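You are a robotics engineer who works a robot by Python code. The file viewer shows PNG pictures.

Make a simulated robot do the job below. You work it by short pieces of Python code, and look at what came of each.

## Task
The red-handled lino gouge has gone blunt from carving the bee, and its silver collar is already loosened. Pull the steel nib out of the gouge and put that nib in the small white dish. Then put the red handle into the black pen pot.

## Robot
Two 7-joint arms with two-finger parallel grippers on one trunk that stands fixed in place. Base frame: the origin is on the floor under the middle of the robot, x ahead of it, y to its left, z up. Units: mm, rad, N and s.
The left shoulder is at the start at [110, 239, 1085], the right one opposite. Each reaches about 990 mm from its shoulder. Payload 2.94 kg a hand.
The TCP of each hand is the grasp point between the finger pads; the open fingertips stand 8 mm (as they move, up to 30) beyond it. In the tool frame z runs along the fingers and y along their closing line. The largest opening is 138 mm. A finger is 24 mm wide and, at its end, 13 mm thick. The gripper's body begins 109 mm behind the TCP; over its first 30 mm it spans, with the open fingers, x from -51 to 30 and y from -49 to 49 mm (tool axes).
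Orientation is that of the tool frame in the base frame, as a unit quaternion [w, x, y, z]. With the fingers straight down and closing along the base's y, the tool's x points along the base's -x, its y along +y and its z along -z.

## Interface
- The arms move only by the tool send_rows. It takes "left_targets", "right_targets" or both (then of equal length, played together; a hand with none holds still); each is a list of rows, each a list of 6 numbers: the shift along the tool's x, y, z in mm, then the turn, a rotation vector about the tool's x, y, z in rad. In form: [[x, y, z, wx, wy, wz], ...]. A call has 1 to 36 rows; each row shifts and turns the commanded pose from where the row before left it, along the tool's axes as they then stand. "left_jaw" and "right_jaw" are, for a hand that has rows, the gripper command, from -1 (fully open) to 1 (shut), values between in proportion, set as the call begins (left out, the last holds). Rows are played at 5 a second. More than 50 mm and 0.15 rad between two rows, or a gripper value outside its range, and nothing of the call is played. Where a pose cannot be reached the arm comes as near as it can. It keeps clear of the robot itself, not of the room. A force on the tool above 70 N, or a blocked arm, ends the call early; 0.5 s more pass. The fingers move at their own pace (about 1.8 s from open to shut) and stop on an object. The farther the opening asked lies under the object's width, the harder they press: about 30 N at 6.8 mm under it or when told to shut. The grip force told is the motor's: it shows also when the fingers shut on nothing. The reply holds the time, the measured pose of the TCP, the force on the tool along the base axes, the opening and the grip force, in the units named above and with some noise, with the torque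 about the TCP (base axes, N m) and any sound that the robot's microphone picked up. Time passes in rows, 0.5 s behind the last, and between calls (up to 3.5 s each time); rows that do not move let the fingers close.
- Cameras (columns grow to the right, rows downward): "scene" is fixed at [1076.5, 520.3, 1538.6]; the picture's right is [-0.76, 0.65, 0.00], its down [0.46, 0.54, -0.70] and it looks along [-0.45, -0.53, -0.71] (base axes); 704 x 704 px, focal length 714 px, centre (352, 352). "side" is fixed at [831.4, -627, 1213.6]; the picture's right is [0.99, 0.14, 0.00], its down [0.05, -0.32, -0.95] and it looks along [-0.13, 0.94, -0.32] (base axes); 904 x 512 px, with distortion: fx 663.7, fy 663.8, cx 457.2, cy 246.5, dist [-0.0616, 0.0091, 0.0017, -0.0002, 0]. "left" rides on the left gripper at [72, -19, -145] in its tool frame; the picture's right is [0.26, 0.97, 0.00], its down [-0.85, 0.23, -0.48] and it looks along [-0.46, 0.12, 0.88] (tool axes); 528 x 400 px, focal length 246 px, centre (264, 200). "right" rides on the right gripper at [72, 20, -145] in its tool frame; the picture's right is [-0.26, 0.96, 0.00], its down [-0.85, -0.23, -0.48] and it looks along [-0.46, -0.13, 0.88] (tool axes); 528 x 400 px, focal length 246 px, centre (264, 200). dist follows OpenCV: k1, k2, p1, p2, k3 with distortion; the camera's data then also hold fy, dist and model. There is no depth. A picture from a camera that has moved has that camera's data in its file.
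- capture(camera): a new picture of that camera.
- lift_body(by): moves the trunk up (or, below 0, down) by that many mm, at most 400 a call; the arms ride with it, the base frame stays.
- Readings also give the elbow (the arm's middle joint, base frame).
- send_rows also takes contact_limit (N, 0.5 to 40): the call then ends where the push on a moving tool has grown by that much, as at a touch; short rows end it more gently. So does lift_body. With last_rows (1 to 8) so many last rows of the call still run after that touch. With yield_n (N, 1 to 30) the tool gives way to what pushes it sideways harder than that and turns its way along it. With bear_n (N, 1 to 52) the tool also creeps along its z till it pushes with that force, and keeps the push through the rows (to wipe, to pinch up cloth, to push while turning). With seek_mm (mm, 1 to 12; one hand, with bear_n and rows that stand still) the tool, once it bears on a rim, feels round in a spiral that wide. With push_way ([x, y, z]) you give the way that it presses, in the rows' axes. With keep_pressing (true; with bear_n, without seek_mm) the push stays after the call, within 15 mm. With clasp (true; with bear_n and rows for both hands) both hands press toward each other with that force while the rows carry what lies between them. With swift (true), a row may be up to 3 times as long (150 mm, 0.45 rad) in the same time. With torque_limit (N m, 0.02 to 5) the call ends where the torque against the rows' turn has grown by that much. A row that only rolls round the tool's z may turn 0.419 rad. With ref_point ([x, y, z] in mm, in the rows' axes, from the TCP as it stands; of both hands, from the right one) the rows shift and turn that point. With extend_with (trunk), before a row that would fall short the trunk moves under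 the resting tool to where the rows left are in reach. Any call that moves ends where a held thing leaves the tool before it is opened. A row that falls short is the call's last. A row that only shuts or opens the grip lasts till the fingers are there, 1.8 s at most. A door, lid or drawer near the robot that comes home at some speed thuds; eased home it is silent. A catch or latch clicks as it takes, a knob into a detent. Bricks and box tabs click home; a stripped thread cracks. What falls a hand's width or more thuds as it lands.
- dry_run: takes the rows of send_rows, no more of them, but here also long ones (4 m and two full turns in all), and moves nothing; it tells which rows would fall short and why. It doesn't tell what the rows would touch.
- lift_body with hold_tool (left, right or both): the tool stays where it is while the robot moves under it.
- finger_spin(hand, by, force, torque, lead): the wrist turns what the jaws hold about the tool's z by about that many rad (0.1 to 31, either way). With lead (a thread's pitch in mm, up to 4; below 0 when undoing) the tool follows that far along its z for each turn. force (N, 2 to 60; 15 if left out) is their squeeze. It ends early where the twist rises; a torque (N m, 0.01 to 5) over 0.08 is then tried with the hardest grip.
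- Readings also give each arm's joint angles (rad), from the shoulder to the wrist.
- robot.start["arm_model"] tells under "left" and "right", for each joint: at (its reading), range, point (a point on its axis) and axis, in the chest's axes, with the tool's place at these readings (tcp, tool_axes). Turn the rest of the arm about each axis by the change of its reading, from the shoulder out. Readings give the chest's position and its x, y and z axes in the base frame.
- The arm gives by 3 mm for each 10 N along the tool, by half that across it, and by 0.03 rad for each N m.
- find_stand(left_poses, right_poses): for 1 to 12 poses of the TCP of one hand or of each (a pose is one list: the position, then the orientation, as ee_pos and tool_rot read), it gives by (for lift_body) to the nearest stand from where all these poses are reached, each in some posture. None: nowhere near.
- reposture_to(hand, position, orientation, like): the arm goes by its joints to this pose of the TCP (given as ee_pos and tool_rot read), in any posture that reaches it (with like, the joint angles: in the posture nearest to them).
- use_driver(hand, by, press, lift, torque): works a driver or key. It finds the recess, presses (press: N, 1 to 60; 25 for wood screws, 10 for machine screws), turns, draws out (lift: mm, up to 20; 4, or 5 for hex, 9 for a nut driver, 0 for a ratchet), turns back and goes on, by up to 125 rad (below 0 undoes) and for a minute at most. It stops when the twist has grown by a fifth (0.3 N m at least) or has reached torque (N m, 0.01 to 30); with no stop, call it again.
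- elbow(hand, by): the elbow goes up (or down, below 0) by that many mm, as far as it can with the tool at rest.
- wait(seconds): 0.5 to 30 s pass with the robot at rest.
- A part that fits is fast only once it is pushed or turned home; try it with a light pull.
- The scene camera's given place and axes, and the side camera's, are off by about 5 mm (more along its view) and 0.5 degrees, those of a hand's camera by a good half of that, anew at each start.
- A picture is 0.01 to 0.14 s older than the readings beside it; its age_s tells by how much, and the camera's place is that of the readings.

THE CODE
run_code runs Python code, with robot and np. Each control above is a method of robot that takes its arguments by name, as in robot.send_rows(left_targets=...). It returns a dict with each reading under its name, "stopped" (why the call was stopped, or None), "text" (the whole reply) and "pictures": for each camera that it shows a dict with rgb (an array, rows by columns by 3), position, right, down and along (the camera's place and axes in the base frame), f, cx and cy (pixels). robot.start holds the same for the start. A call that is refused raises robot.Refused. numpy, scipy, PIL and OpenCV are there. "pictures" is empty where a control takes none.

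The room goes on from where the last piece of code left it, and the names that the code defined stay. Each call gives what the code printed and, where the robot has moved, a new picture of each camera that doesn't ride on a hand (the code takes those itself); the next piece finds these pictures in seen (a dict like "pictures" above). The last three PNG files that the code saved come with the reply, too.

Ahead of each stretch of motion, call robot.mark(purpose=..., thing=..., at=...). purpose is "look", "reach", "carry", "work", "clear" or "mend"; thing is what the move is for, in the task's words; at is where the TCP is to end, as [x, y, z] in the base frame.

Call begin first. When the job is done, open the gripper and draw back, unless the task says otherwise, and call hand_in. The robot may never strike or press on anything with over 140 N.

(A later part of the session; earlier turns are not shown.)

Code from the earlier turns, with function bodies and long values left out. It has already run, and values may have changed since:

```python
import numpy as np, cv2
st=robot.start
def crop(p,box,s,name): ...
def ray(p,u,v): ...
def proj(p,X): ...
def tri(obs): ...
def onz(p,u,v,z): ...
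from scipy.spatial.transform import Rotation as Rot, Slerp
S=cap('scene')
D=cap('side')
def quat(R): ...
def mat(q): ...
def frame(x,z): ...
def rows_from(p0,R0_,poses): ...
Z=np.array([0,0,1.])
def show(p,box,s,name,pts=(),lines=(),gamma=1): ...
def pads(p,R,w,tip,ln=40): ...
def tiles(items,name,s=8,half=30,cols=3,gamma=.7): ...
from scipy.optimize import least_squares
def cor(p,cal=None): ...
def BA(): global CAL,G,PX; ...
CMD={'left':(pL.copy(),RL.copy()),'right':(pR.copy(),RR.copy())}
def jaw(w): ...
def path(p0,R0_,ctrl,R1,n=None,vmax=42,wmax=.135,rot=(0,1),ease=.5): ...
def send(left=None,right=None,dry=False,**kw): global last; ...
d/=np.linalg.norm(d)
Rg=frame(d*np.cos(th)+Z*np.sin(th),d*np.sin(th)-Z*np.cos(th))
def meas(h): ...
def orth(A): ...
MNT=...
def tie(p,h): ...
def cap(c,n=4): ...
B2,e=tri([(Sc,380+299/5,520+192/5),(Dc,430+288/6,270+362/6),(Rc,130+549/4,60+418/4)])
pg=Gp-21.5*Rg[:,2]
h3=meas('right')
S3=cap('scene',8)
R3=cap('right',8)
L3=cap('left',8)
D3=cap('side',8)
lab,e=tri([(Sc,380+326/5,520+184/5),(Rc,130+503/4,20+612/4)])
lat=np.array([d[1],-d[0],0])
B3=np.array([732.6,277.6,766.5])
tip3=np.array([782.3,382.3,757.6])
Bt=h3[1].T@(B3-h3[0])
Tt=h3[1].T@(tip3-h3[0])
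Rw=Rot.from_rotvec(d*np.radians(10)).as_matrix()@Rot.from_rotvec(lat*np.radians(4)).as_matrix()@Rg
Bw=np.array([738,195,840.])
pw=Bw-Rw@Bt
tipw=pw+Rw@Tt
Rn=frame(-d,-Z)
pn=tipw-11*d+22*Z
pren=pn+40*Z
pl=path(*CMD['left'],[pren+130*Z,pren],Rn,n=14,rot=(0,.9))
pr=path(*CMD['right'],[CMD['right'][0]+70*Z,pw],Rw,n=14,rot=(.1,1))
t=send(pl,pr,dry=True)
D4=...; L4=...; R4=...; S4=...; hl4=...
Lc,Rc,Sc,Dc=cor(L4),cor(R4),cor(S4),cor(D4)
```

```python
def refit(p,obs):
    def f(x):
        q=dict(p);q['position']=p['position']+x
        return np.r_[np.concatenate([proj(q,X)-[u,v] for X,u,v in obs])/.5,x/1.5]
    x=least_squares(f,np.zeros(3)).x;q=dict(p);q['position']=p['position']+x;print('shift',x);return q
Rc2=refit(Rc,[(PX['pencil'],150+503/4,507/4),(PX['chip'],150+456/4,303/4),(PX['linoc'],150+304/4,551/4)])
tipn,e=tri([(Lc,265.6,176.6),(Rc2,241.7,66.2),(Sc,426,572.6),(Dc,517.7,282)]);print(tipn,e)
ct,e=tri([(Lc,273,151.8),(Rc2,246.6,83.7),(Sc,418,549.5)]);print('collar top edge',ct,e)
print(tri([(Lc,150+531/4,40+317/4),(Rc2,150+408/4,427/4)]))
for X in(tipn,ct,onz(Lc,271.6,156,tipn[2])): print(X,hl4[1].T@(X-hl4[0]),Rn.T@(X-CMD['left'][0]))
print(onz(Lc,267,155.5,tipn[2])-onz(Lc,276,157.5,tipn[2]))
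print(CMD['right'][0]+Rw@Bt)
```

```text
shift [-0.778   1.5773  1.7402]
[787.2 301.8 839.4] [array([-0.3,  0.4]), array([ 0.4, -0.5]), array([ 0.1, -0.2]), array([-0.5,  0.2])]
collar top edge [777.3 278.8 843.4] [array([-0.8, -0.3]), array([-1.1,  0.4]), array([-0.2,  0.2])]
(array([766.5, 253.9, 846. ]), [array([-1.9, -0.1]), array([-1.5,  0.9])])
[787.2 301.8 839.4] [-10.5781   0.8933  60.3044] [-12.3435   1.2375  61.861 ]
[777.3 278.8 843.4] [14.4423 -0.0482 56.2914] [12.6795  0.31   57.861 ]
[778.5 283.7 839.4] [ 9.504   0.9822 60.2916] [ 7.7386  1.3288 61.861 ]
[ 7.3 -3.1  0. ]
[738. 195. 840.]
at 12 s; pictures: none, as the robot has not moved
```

```python
pn=tipn-10.5*d+23*Z
robot.mark(purpose='reach',thing='steel nib of the gouge',at=[float(a) for a in pn])
send(left=path(*CMD['left'],[pn],Rn,n=6,ease=1))
L5=cap('left',6);R5=cap('right',6);h5=meas('right');hl5=meas('left')
ln=pads(*hl5,last['left_width'],29.3,33.7);pts=[tipn,ct]
mid=[[hl5[0]+hl5[1]@np.array([x,0,23.]) for x in(-12,12)],[hl5[0]+hl5[1]@np.array([12,y,23.]) for y in(-14,14)]]
show(cor(L5),(220,110,330,220),8,'a.png',pts=pts,lines=ln+mid,gamma=1)
show(cor(R5),(190,20,300,130),8,'b.png',pts=pts,lines=ln+mid,gamma=1)
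```

```text
left err [ 0.1 -0.5 -1.4] [ 0.003 -0.001  0.   ]
clock: 14.7
left_ee_pos: [782.8, 291.8, 861.0]
left_tool_rot: [0.001, -0.534, 0.845, -0.001]
left_wrist_force: [0.4, 0.1, 0.6]
left_ft_torque: [-0.01, 0.01, 0.0]
left_width: 27.9
left_gripper_force: 0.1
left_joint angles: [1.843, 0.932, -1.634, 1.18, 1.887, -1.428, 1.714]
left_elbow: [439.4, 401.3, 1159.4]
right_ee_pos: [734.2, 180.2, 854.2]
right_tool_rot: [-0.277, 0.792, 0.461, 0.288]
right_wrist_force: [-0.7, -0.4, -0.5]
right_ft_torque: [-0.03, 0.03, 0.03]
right_width: 29.9
right_gripper_force: 29.7
right_joint angles: [1.623, 0.524, -1.358, 1.082, -1.127, 0.719, -0.398]
right_elbow: [483.2, -284.7, 1043.8]
left joints allow a turn about the tool's z of: [4.712, -1.396]
trunk travel left (down, up): [-231.0, 503.0]
chest position: [66.5, 0.2, 1059.0]
chest axes: [[0.9828, 0.0, -0.1846], [0.0, 1.0, -0.0002], [0.1846, 0.0002, 0.9828]]
at 15 s; pictures: scene, side, a.png, b.png
```

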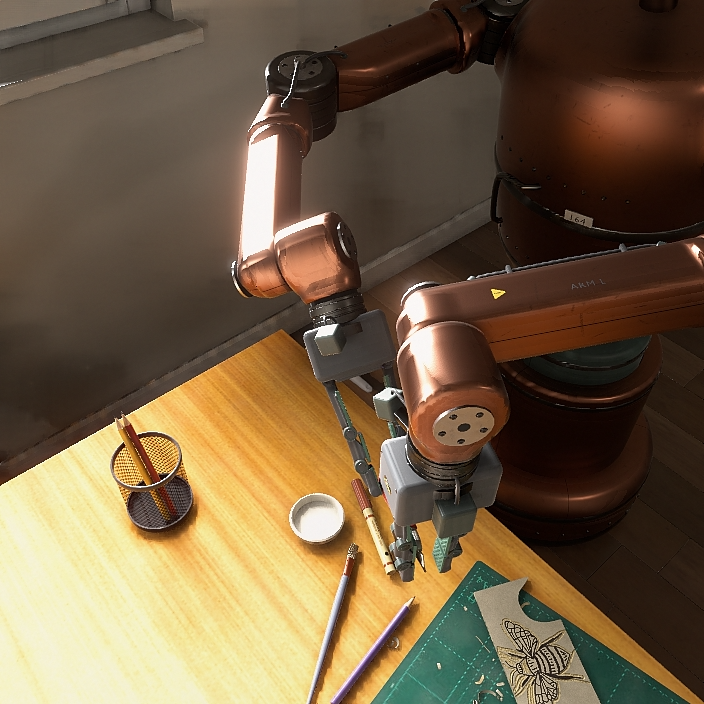

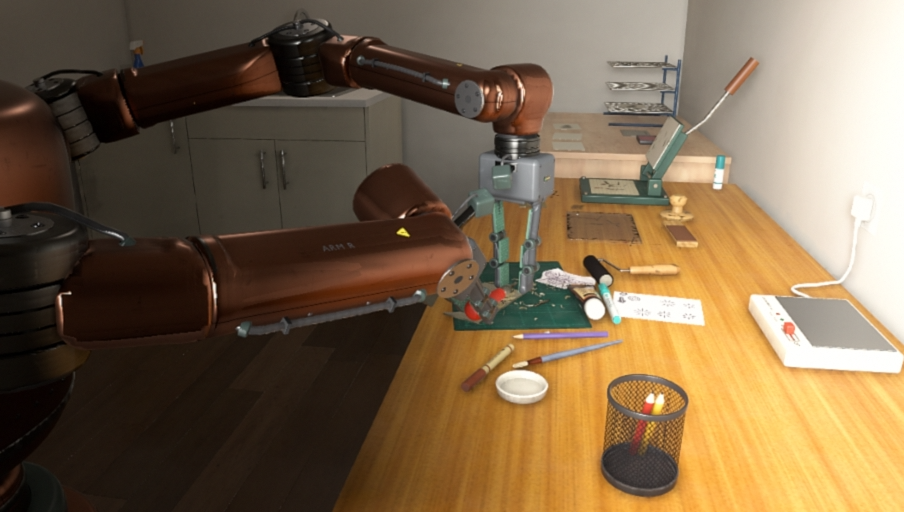

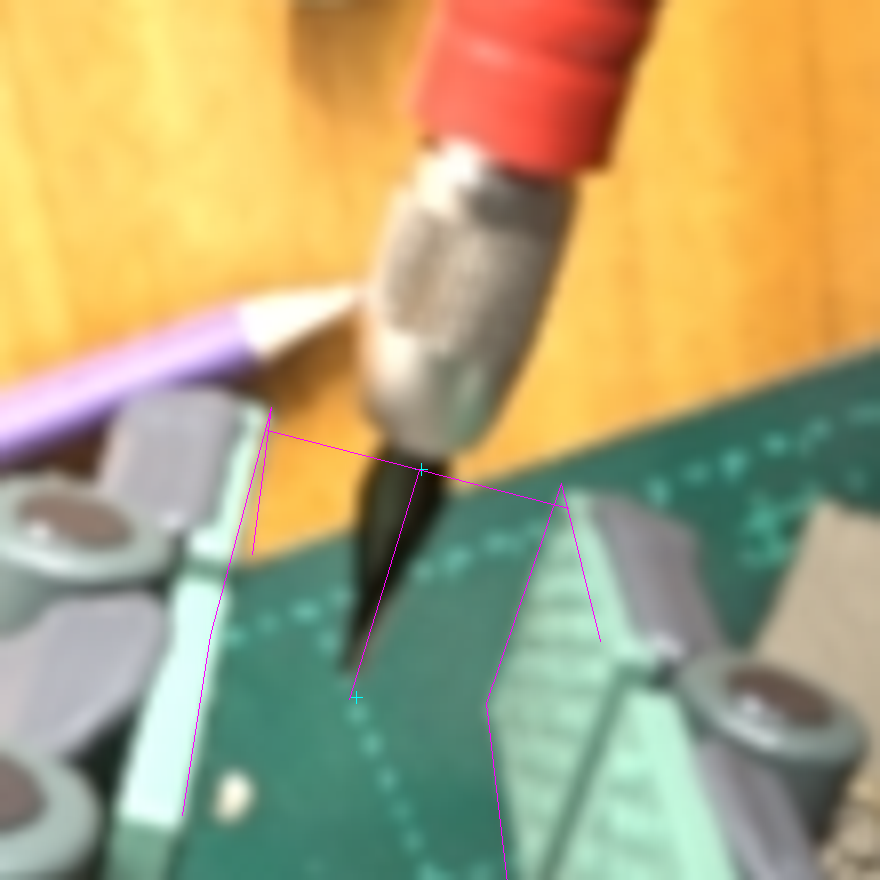

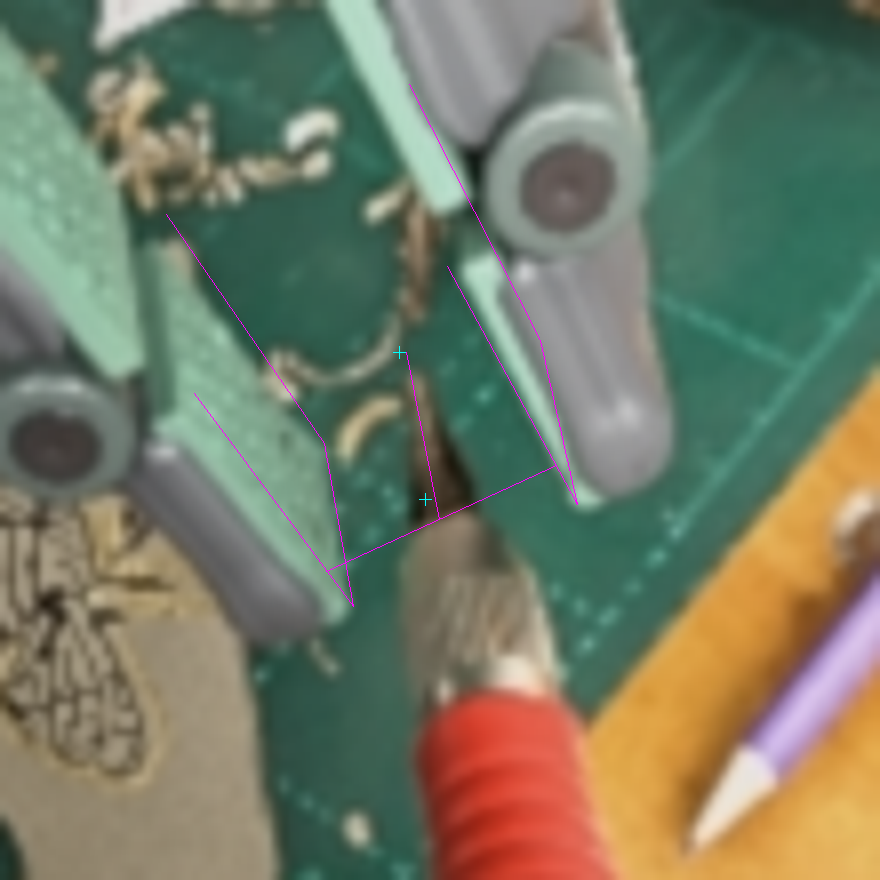

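```python
send(left=[CMD['left']],left_jaw=1)
L6=cap('left',6);R6=cap('right',6);h6=meas('right');hl6=meas('left')
show(cor(L6),(220,110,330,220),8,'a.png',gamma=.8)
show(cor(R6),(190,20,300,130),8,'b.png',gamma=.8)
```

```text
left err [-0.6  1.7  0. ] [ 0.003 -0.001  0.   ]
clock: 15.6
left_ee_pos: [782.1, 294.0, 862.4]
left_tool_rot: [0.001, -0.534, 0.845, -0.001]
left_wrist_force: [0.8, -0.3, 0.8]
left_mean force: [0.7, 0.01, 0.05]
left_ft_torque: [0.04, -0.04, -0.02]
left_width: 9.1
left_gripper_force: 30.0
left_joint angles: [1.843, 0.93, -1.632, 1.175, 1.887, -1.428, 1.712]
left_elbow: [445.3, 404.1, 1160.6]
right_ee_pos: [733.8, 180.3, 854.3]
right_tool_rot: [-0.277, 0.792, 0.462, 0.287]
right_wrist_force: [-0.4, 1.2, -0.1]
right_mean force: [-0.38, 0.07, -0.11]
right_ft_torque: [0.01, 0.03, 0.09]
right_width: 29.9
right_gripper_force: 29.7
right_joint angles: [1.621, 0.524, -1.356, 1.08, -1.126, 0.721, -0.403]
right_elbow: [483.2, -284.7, 1043.8]
left joints allow a turn about the tool's z of: [4.712, -1.396]
trunk travel left (down, up): [-231.0, 503.0]
chest position: [66.6, 0.2, 1059.0]
chest axes: [[0.9828, 0.0, -0.1847], [0.0, 1.0, -0.0002], [0.1847, 0.0002, 0.9828]]
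at 16 s; pictures: scene, side, a.png, b.png
```

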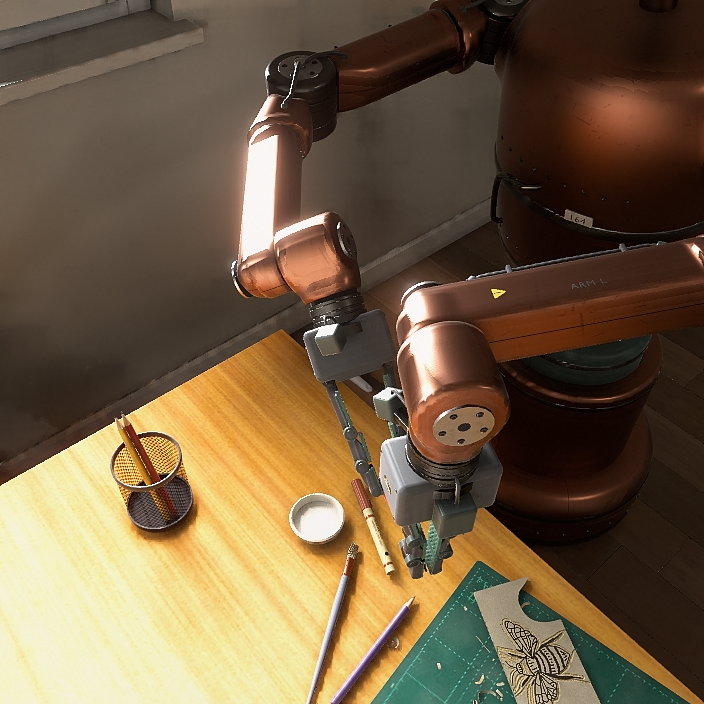

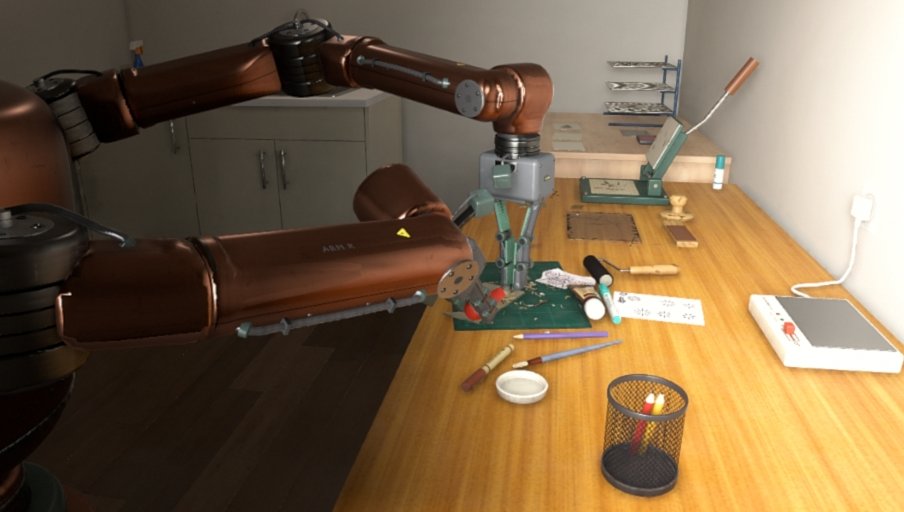

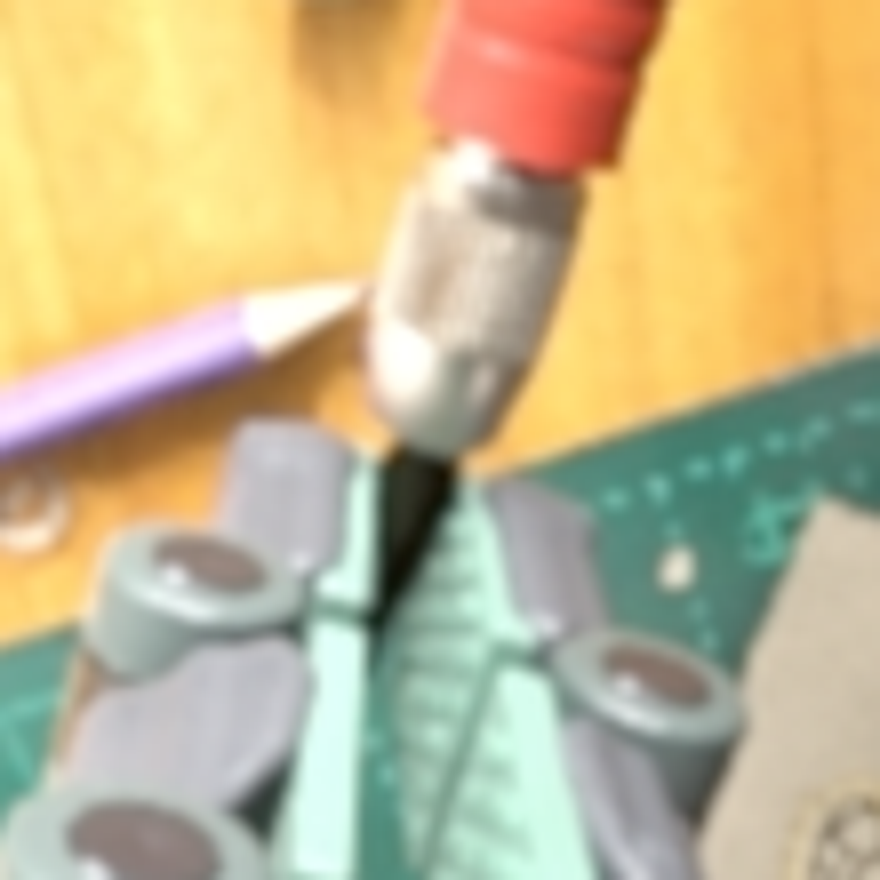

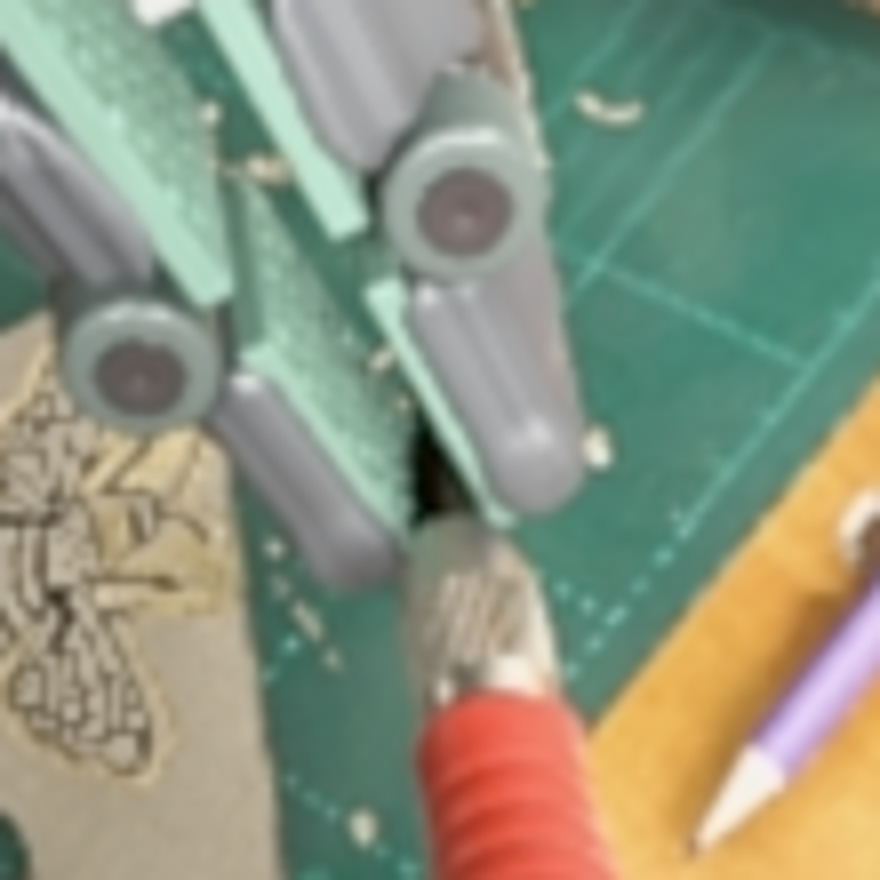

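```python
ax=np.array([.415,.91,-.003]);ax/=np.linalg.norm(ax)
pe=CMD['left'][0]+32*ax
robot.mark(purpose='work',thing='pull the steel nib out of the gouge',at=[float(a) for a in pe])
send(left=path(*CMD['left'],[pe],Rn,n=10,ease=.6),contact_limit=22)
L7=cap('left',6);R7=cap('right',6);S7=cap('scene',6);D7=cap('side',6);h7=meas('right');hl7=meas('left')
show(cor(L7),(220,90,330,200),8,'a.png',gamma=.8)
show(cor(R7),(180,0,290,110),8,'b.png',gamma=.8)
```

```text
left err [-2.3 -1.2 -0.8] [0.002 0.001 0.   ]
clock: 18.0
left_ee_pos: [793.7, 320.2, 861.5]
left_tool_rot: [0.0, -0.534, 0.845, -0.001]
left_wrist_force: [0.7, -0.1, 0.0]
left_ft_torque: [0.02, -0.01, -0.02]
left_width: 9.1
left_gripper_force: 30.0
left_joint angles: [1.838, 0.913, -1.648, 1.063, 1.906, -1.442, 1.614]
left_elbow: [443.0, 396.7, 1153.1]
right_ee_pos: [734.3, 180.2, 854.2]
right_tool_rot: [-0.276, 0.793, 0.461, 0.288]
right_wrist_force: [-0.9, 0.3, -0.9]
right_ft_torque: [-0.04, 0.05, 0.03]
right_width: 29.9
right_gripper_force: 29.3
right_joint angles: [1.625, 0.525, -1.358, 1.084, -1.127, 0.719, -0.396]
right_elbow: [483.2, -284.7, 1043.8]
left joints allow a turn about the tool's z of: [4.538, -1.396]
trunk travel left (down, up): [-231.0, 503.0]
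chest position: [67.2, 0.5, 1058.9]
chest axes: [[0.9827, -0.0001, -0.1854], [0.0, 1.0, -0.0003], [0.1854, 0.0002, 0.9827]]
heard: pop
at 18 s; pictures: scene, side, a.png, b.png
```

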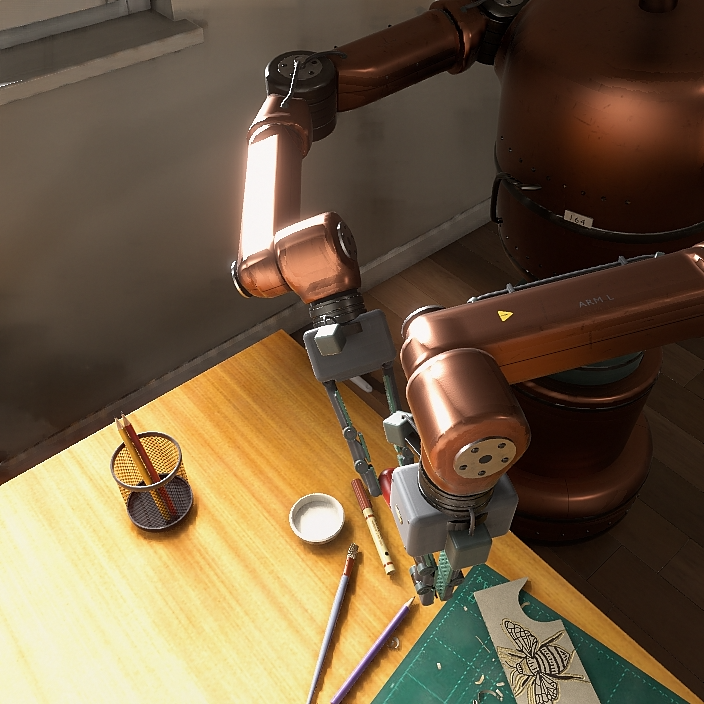

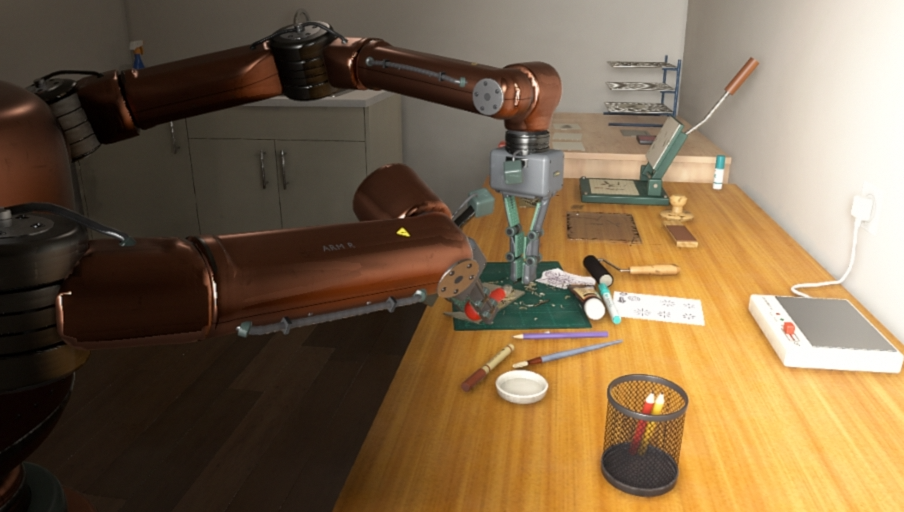

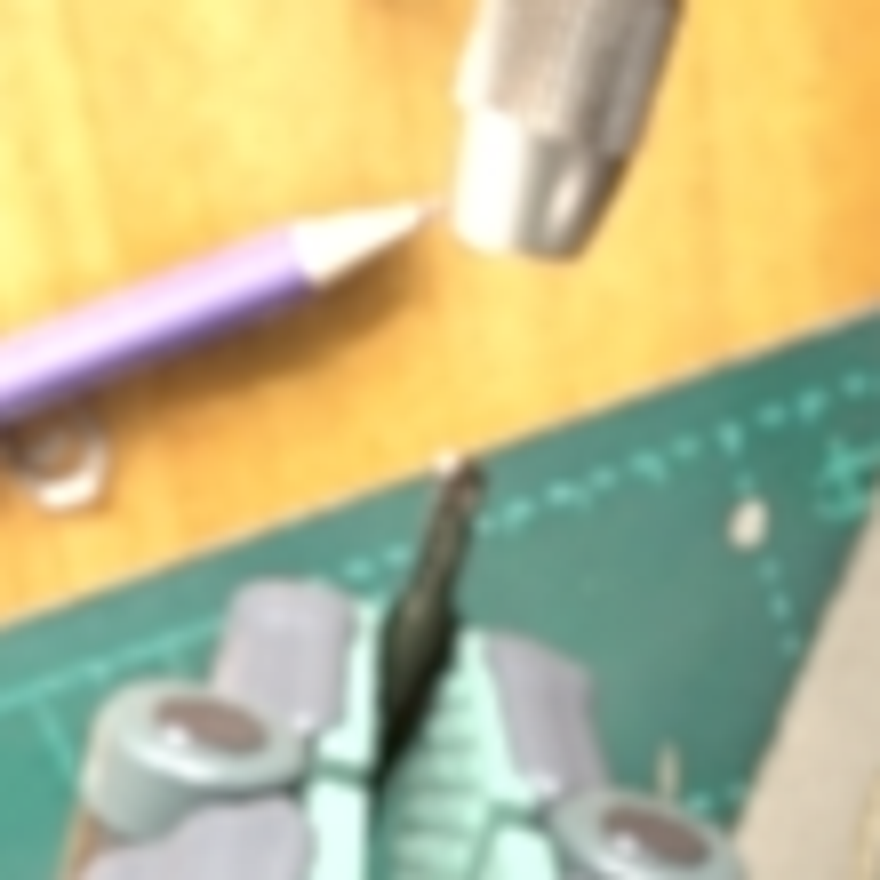

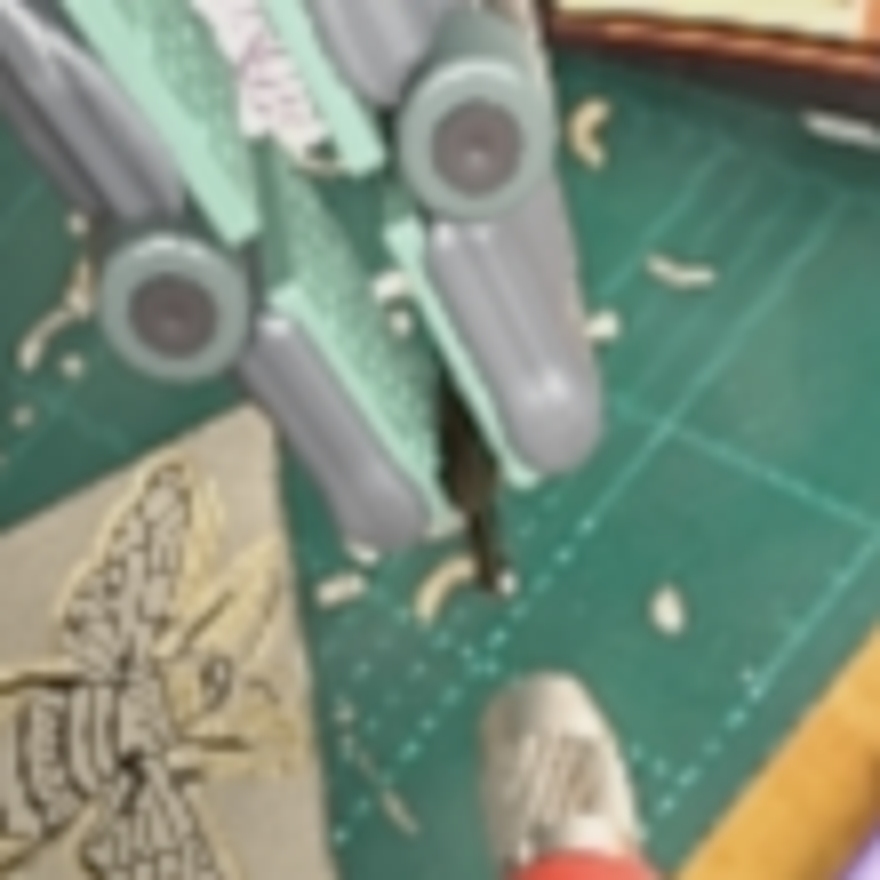

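```python
Sc,Dc=cor(S),cor(D)
def circ(c,r,n=60): return [np.array(c)+r*np.array([np.cos(a),np.sin(a),0]) for a in np.linspace(0,2*np.pi,n)]
def fitcirc(obs,x0):
    def f(x):
        return [np.linalg.norm((lambda o,dd:o+dd*(x[2]-o[2])/dd[2])(*ray(p,u,v))[:2]-x[:2])-x[3] for p,u,v in obs]
    s=least_squares(f,x0);print(s.x.round(1),np.round(s.fun,1));return s.x
s3=lambda u,v:(Sc,90+u/3,390+v/3); d4=lambda u,v:(Dc,440+u/4,330+v/4)
pot=fitcirc([s3(61,228),s3(275,195),s3(185,124),s3(150,297),s3(250,142),d4(669,245),d4(993,282),d4(805,176),d4(860,343)],[940,-10,846,41])
dish=fitcirc([s3(597,385),s3(766,380),s3(683,309),s3(680,455),d4(222,214),d4(433,219),d4(325,159),d4(328,274)],[806,139,764,34])
pen=[]
for a,b,c,e in[((96,63),(850,250),(250,378),(772,497)),((78,80),(888,252),(232,390),(806,500))]:
    pen.append((tri([s3(*a),d4(*b)])[0],tri([s3(*c),d4(*e)])[0]))
print(pen)
ln=[circ(pot[:3],pot[3]),circ([pot[0],pot[1],750],pot[3]-1),circ(dish[:3],dish[3]),circ([dish[0],dish[1],753],dish[3]-7)]+[list(p) for p in pen]
show(Sc,(90,390,410,570),4,'a.png',lines=ln);show(Dc,(470,350,720,510),4,'b.png',lines=ln)
print('shank end',tri([(cor(L7),220+463/8,90+455/8),(cor(R7),180+497/8,595/8)]),hl7[0])
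aT=(Tt-Bt)/np.linalg.norm(Tt-Bt)
ss=np.linspace(0,89,24);rr=np.interp(ss,[0,10,48,65,66,82,91],[15.3,15,9.7,10,7.7,7.7,5.5])
HP=Bt+ss[:,None]*aT
FP=np.array([[x,s*y,z] for s in(1,-1) for y in(15,23,31) for x in(-12,-6,0,6,12) for z in np.linspace(-5,29.5,8)]+[[x,s*y,z] for s in(1,-1) for y in(20,38) for x in(-17,0,17) for z in(-16,0)])
def segd(P,a,b):
    t=np.clip((P-a)@(b-a)/((b-a)@(b-a)),0,1);return np.linalg.norm(P-a-t[:,None]*(b-a),axis=1)
def walld(P):
    rho=np.linalg.norm(P[:,:2]-pot[:2],axis=1);dz=np.maximum(P[:,2]-pot[2],0);ri=pot[3]-2.8
    dr=np.where(rho<ri,ri-rho,np.where(dz>0,np.maximum(rho-pot[3],0),0))
    return np.where((dz==0)&(rho>ri),np.maximum(ri-rho,P[:,2]-pot[2]),np.hypot(dr,dz))
def clear(p,R):
    H=p+HP@R.T;F=p+FP@R.T
    return np.array([(walld(H)-rr).min(),min((segd(H,*q)-rr-3.8).min() for q in pen),walld(F).min(),min((segd(F,*q)-3.8).min() for q in pen)])
def potpose(x):
    h=np.array([np.cos(x[3]),np.sin(x[3]),0]);R=frame(-h*aT[2]-Z*aT[0],h*aT[0]-Z*aT[2])
    R=Rot.from_rotvec([x[4],x[5],0]).as_matrix()@R;return x[:3]-R@Bt,R
from scipy.optimize import differential_evolution as de
def cost(x):
    p,R=potpose(x);c=clear(p,R);w=np.linalg.norm(p-257*R[:,2]-[110,-239,1085])
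    return max((p+R@(Bt+91*aT))[2],753)+20*np.maximum(3.5-c,0).sum()+max(w-715,0)
for azm in(.55,.9):
    s=de(cost,[(905,970),(-30,20),(835,875),(.3,azm),(-.4,.4),(-.4,.4)],seed=1,maxiter=150,popsize=20,tol=1e-6,polish=False)
    p,R=potpose(s.x);print(s.x,clear(p,R),p+R@(Bt+91*aT),np.linalg.norm(p-257*R[:,2]-[110,-239,1085]))
```

```text
[940.4  -8.9 849.1  40.8] [ 0.6 -0.4  0.   0.3  0.1  0.5 -0.5 -0.2 -0.4]
[805.8 138.6 763.4  34.9] [ 0.1 -0.3 -0.9 -0.6 -0.3 -0.8  1.4  1.3]
[(array([935. , -63.1, 882.9]), array([938. ,  17.4, 754.8])), (array([944.2, -60.9, 881.8]), array([947. ,  17.5, 754.8]))]
shank end (array([782.7, 295.1, 835.3]), [array([-0.6, -0. ]), array([-0.4,  0.2])]) [793.7 320.2 861.5]
[936.5682  -0.1045 859.8207   0.3027   0.1772   0.1194] [3.5822 3.6903 3.5283 3.502 ] [925.7917  15.8838 770.8868] 683.5094909106353
[936.2804  -0.2574 859.806    0.3042   0.1769   0.1155] [3.7497 3.5501 3.5049 3.5076] [925.8486  15.7084 770.827 ] 682.4553063186029
at 18 s; pictures: a.png, b.png
```

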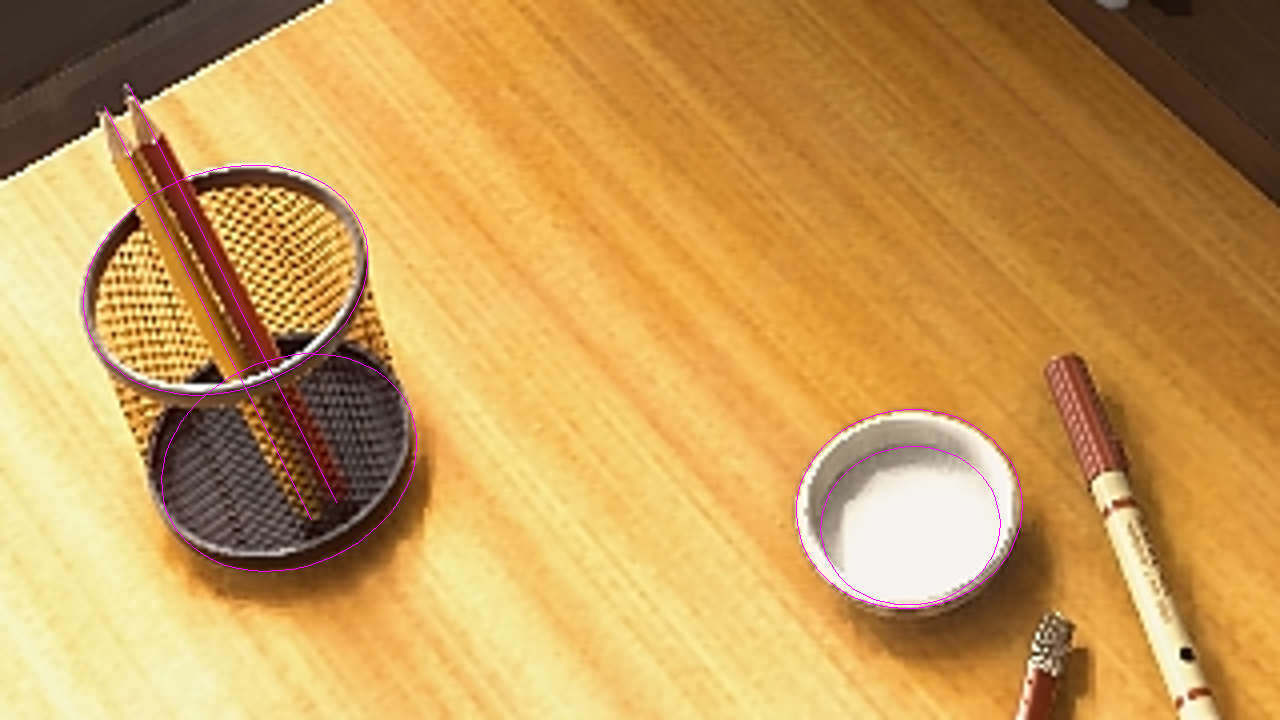

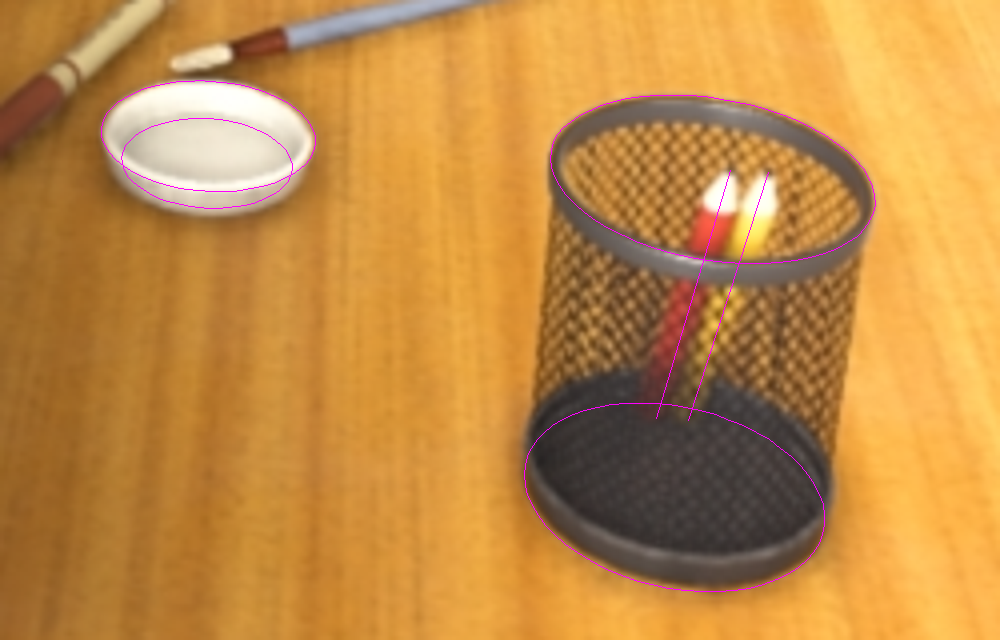

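```python
AM=st['arm_model']
def fk(h,q,rd=None):
    rd=rd or last;m=AM[h];C=np.array(rd['chest axes']).T;c=np.array(rd['chest position'])
    R=np.eye(3);t=np.zeros(3);pts=[];axs=[]
    for i in range(7):
        a=np.array(m['axis'][i]);p=np.array(m['point'][i]);pts.append(c+C@(R@p+t));axs.append(C@R@a)
        Ri=Rot.from_rotvec(a/np.linalg.norm(a)*(q[i]-m['at'][i])).as_matrix();t=t+R@(p-Ri@p);R=R@Ri
    return c+C@(R@np.array(m['tcp'])+t),C@R@np.array(m['tool_axes']).T,np.array(pts),np.array(axs)
def ik(h,q0,p,R):
    lo,hi=np.array(AM[h]['range']).T
    def f(q):
        a,b,_,_=fk(h,q);return np.r_[a-p,300*Rot.from_matrix(R.T@b).as_rotvec(),3*(q-q0)]
    s=least_squares(f,np.clip(q0,lo+1e-4,hi-1e-4),bounds=(lo,hi));return s.x,np.abs(s.fun[:6]).max()
def spheres(h,q,p,R):
    _,_,P,A=fk(h,q);o=[]
    for x,y,z,r in[(0,0,15,22),(0,0,-20,35),(0,0,-60,40),(0,0,-100,45),(0,0,-140,62),(0,0,-175,55),(0,0,-215,45),(0,0,-257,55),(72,MNT[h][0][1],-150,25)]: o.append(np.r_[p+R@[x,y,z],r])
    for s in(1,-1): o.append(np.r_[P[5]+s*55*A[5],45])
    for k in np.linspace(0,1,5): o.append(np.r_[P[3]+k*(P[5]-P[3]),55])
    if h=='right': o+=[np.r_[p+R@HP[i],rr[i]] for i in(0,8,16,23)]
    else: o.append(np.r_[p+R@[28,0,24],4])
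    return np.array(o)
xp=np.array([925,-4,866,np.radians(18),0.01,0.075]);pp,Rp=potpose(xp);ah=Rp@aT
print(clear(pp,Rp),clear(pp+22*ah,Rp),pp+Rp@(Bt+91*aT))
ph=pp-105*ah; print('hover collar',ph+Rp@(Bt+91*aT))
pd=np.array([dish[0],dish[1],786.5])+8*d; pdh=pd+40*Z
N=26
pr=path(*CMD['right'],[CMD['right'][0]+[0,-150,110],ph+[-60,10,45],ph],Rp,n=N,rot=(0,.95),ease=.4)
pl=[CMD['left']]*4+path(*CMD['left'],[np.r_[pdh[:2],880],pdh],Rn,n=N-4,ease=1)
qL,qR=np.array(last['left_joint angles']),np.array(last['right_joint angles'])
for a,b in zip(pl+[(pd,Rn)],pr+[pr[-1]]):
    qL,eL=ik('left',qL,*a);qR,eR=ik('right',qR,*b);A_,B_=spheres('left',qL,*a),spheres('right',qR,*b)
    dd=np.linalg.norm(A_[:,None,:3]-B_[None,:,:3],axis=2)-A_[:,None,3]-B_[None,:,3]
    print(round(dd.min()),np.unravel_index(dd.argmin(),dd.shape),(b[0]+b[1]@HP[-1]).round(),clear(*b).min().round(),qR.round(2),round(eL,1),round(eR,1))
print(qL,ik('right',qR,pp,Rp))
print(np.abs(np.linalg.norm(np.array(rows_from(*CMD['right'],pr))[:,3:],axis=1)).max())
print(send(pl+[(pd,Rn),(pd+[-20,130,110],Rn),(pd+[-20,130,110],Rn)],pr+[pr[-1],pr[-1],(pp,Rp)],dry=True))
```

```text
[6.5123 4.9869 3.7991 4.9571] [ 4.5684  4.0943 -9.9265 -1.3399] [918.1868  -3.1071 775.2598]
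hover collar [926.0482  -4.1374 879.96  ]
19 (np.int64(16), np.int64(19)) [772. 270. 843.] -22.0 [ 1.64  0.54 -1.36  1.08 -1.13  0.76 -0.46] 0.0 0.0
27 (np.int64(16), np.int64(19)) [768. 264. 846.] -15.0 [ 1.65  0.55 -1.35  1.08 -1.13  0.8  -0.52] 0.0 0.0
36 (np.int64(16), np.int64(19)) [763. 256. 850.] -8.0 [ 1.67  0.56 -1.35  1.07 -1.13  0.84 -0.6 ] 0.0 0.0
46 (np.int64(1), np.int64(19)) [759. 248. 854.] -1.0 [ 1.68  0.57 -1.35  1.07 -1.14  0.88 -0.68] 0.0 0.0
54 (np.int64(1), np.int64(19)) [755. 238. 858.] 172.0 [ 1.7   0.58 -1.35  1.06 -1.15  0.93 -0.76] 0.0 0.0
61 (np.int64(1), np.int64(19)) [751. 228. 862.] 168.0 [ 1.73  0.59 -1.35  1.05 -1.16  0.97 -0.85] 0.0 0.0
68 (np.int64(1), np.int64(19)) [748. 216. 866.] 163.0 [ 1.75  0.59 -1.35  1.04 -1.17  1.01 -0.95] 0.0 0.0
73 (np.int64(1), np.int64(19)) [746. 203. 869.] 160.0 [ 1.77  0.6  -1.35  1.03 -1.18  1.05 -1.05] 0.0 0.0
78 (np.int64(1), np.int64(19)) [745. 190. 873.] 159.0 [ 1.8   0.61 -1.36  1.01 -1.2   1.09 -1.16] 0.0 0.0
82 (np.int64(1), np.int64(19)) [746. 175. 876.] 154.0 [ 1.82  0.61 -1.36  1.   -1.22  1.13 -1.26] 0.0 0.0
85 (np.int64(1), np.int64(19)) [748. 160. 880.] 151.0 [ 1.84  0.62 -1.37  0.98 -1.24  1.16 -1.38] 0.0 0.0
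83 (np.int64(8), np.int64(1)) [753. 145. 883.] 148.0 [ 1.87  0.62 -1.37  0.97 -1.26  1.18 -1.49] 0.0 0.0
77 (np.int64(8), np.int64(1)) [759. 129. 886.] 144.0 [ 1.89  0.62 -1.38  0.95 -1.28  1.2  -1.61] 0.0 0.0
70 (np.int64(8), np.int64(1)) [767. 113. 889.] 138.0 [ 1.91  0.62 -1.39  0.93 -1.31  1.21 -1.73] 0.0 0.0
63 (np.int64(8), np.int64(1)) [777.  98. 892.] 132.0 [ 1.92  0.62 -1.4   0.91 -1.33  1.21 -1.85] 0.0 0.0
56 (np.int64(8), np.int64(1)) [788.  83. 894.] 126.0 [ 1.94  0.62 -1.4   0.89 -1.36  1.21 -1.97] 0.0 0.0
51 (np.int64(8), np.int64(1)) [802.  68. 896.] 115.0 [ 1.95  0.62 -1.41  0.87 -1.38  1.2  -2.09] 0.0 0.0
48 (np.int64(8), np.int64(1)) [816.  55. 897.] 102.0 [ 1.95  0.62 -1.41  0.85 -1.41  1.18 -2.21] 0.0 0.0
46 (np.int64(8), np.int64(1)) [832.  43. 898.] 87.0 [ 1.95  0.62 -1.42  0.83 -1.43  1.16 -2.32] 0.0 0.0
41 (np.int64(9), np.int64(4)) [848.  31. 899.] 72.0 [ 1.95  0.61 -1.42  0.81 -1.45  1.13 -2.44] 0.0 0.0
38 (np.int64(9), np.int64(4)) [865.  21. 898.] 58.0 [ 1.95  0.61 -1.42  0.79 -1.46  1.1  -2.55] 0.0 0.0
37 (np.int64(9), np.int64(4)) [881.  13. 896.] 46.0 [ 1.94  0.6  -1.42  0.77 -1.48  1.07 -2.65] 0.0 0.0
39 (np.int64(9), np.int64(4)) [896.   5. 894.] 39.0 [ 1.93  0.6  -1.42  0.75 -1.49  1.04 -2.75] 0.0 0.0
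42 (np.int64(9), np.int64(4)) [910.  -1. 891.] 36.0 [ 1.92  0.59 -1.42  0.74 -1.5   1.   -2.84] 0.0 0.0
46 (np.int64(9), np.int64(4)) [919.  -3. 887.] 35.0 [ 1.91  0.57 -1.41  0.69 -1.5   0.99 -2.88] 0.0 0.0
50 (np.int64(9), np.int64(4)) [926.  -4. 882.] 34.0 [ 1.9   0.55 -1.41  0.64 -1.49  0.99 -2.92] 0.0 0.0
58 (np.int64(9), np.int64(4)) [926.  -4. 882.] 34.0 [ 1.9   0.55 -1.41  0.64 -1.49  0.99 -2.92] 0.0 0.0
[ 1.8001  0.5707 -1.6509  0.922   1.8791 -1.3595  1.8034] (array([ 1.7829,  0.558 , -1.4635,  0.7642, -1.5648,  0.8422, -2.803 ]), np.float64(0.018247746420100935))
0.12850764564223674
every row is in reach
at 18 s; pictures: scene, side
```

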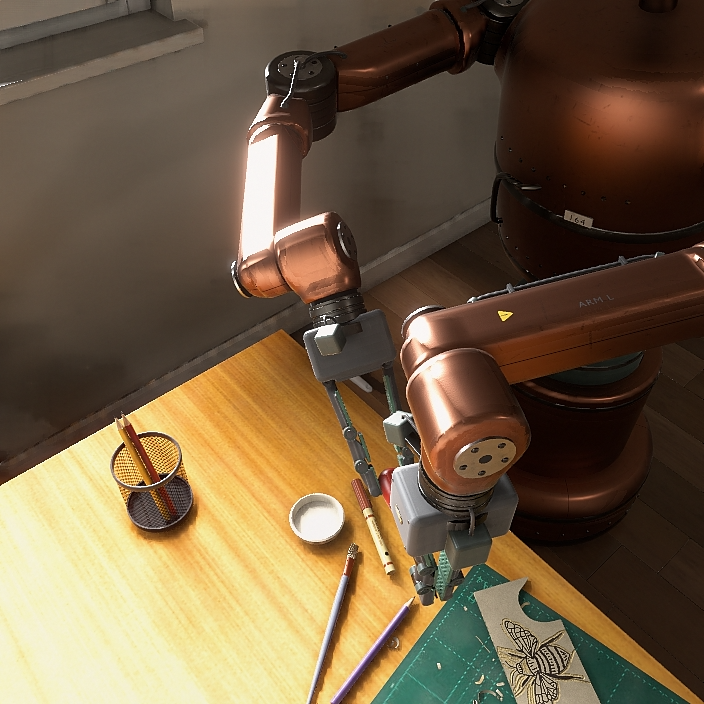

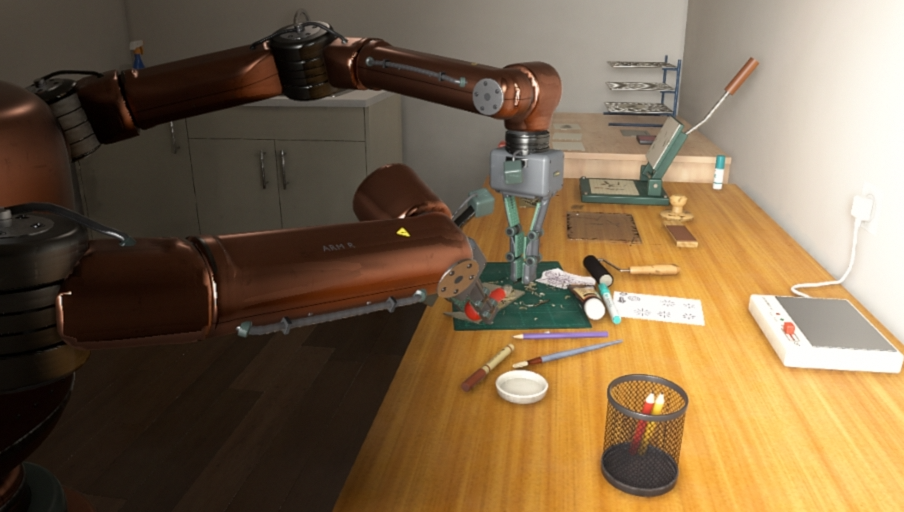

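```python
xp=np.array([925,-4,866,np.radians(15),0.01,0.075]);pp,Rp=potpose(xp);ah=Rp@aT
print(clear(pp,Rp));ph=pp-105*ah
pr=path(*CMD['right'],[CMD['right'][0]+[0,-150,110],ph+[-60,0,35],ph],Rp,n=25,rot=(0,.97),ease=.4);pr+=[pr[-1]]*2
pl=[CMD['left']]*6+path(*CMD['left'],[np.r_[pdh[:2],870],pdh],Rn,n=21,ease=1)
t=send(pl,pr,dry=True);print(t)
if 'every row' in t:
    robot.mark(purpose='carry',thing='steel nib to the small white dish',at=[float(a) for a in pd])
    send(pl,pr)
    L8=cap('left',6);R8=cap('right',6);S8=cap('scene',6);D8=cap('side',6);h8=meas('right');hl8=meas('left')
    ln=[circ(pot[:3],pot[3]),circ(dish[:3],dish[3])]+[list(p) for p in pen]+pads(*hl8,9.1,29.5,33.7)+pads(*h8,30,29.3,33.7)
    pts=[h8[0]+h8[1]@Bt,h8[0]+h8[1]@(Bt+91*aT)]
    show(cor(L8),(190,70,350,230),6,'a.png',lines=ln[1:2]+ln[4:6],gamma=1.2)
    show(cor(R8),(150,0,380,220),4,'b.png',lines=ln[:1]+ln[2:4]+ln[6:],pts=pts)
    show(cor(D8),(470,200,720,510),3,'c.png',lines=ln,pts=pts)
```

```text
[6.5122 4.9873 3.8933 5.8736]
every row is in reach
left err [-2.  -0.6  0.3] [ 0.003 -0.001  0.   ]
right err [-0.7  0.6  1.2] [ 0.003 -0.001 -0.   ]
clock: 24.5
left_ee_pos: [807.2, 145.2, 826.8]
left_tool_rot: [0.001, -0.534, 0.845, -0.001]
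left_wrist_force: [0.1, -0.3, -0.9]
left_ft_torque: [-0.02, -0.02, 0.0]
left_width: 9.1
left_gripper_force: 29.7
left_joint angles: [1.848, 0.602, -1.63, 0.951, 1.89, -1.41, 1.815]
left_elbow: [479.6, 289.5, 1129.0]
right_ee_pos: [919.1, -8.9, 988.2]
right_tool_rot: [0.335, -0.117, 0.933, 0.056]
right_wrist_force: [0.9, 0.2, -0.1]
right_ft_torque: [-0.01, 0.01, 0.0]
right_width: 29.9
right_gripper_force: 29.8
right_joint angles: [1.916, 0.538, -1.417, 0.653, -1.536, 1.002, -2.829]
right_elbow: [483.2, -258.4, 1153.5]
left joints allow a turn about the tool's z of: [4.712, -1.222]
right joints allow a turn about the tool's z of: [5.76, -0.175]
trunk travel left (down, up): [-231.0, 503.0]
chest position: [67.1, 0.3, 1059.1]
chest axes: [[0.9827, 0.0, -0.1852], [0.0, 1.0, -0.0001], [0.1852, 0.0001, 0.9827]]
at 24 s; pictures: scene, side, a.png, b.png, c.png
```

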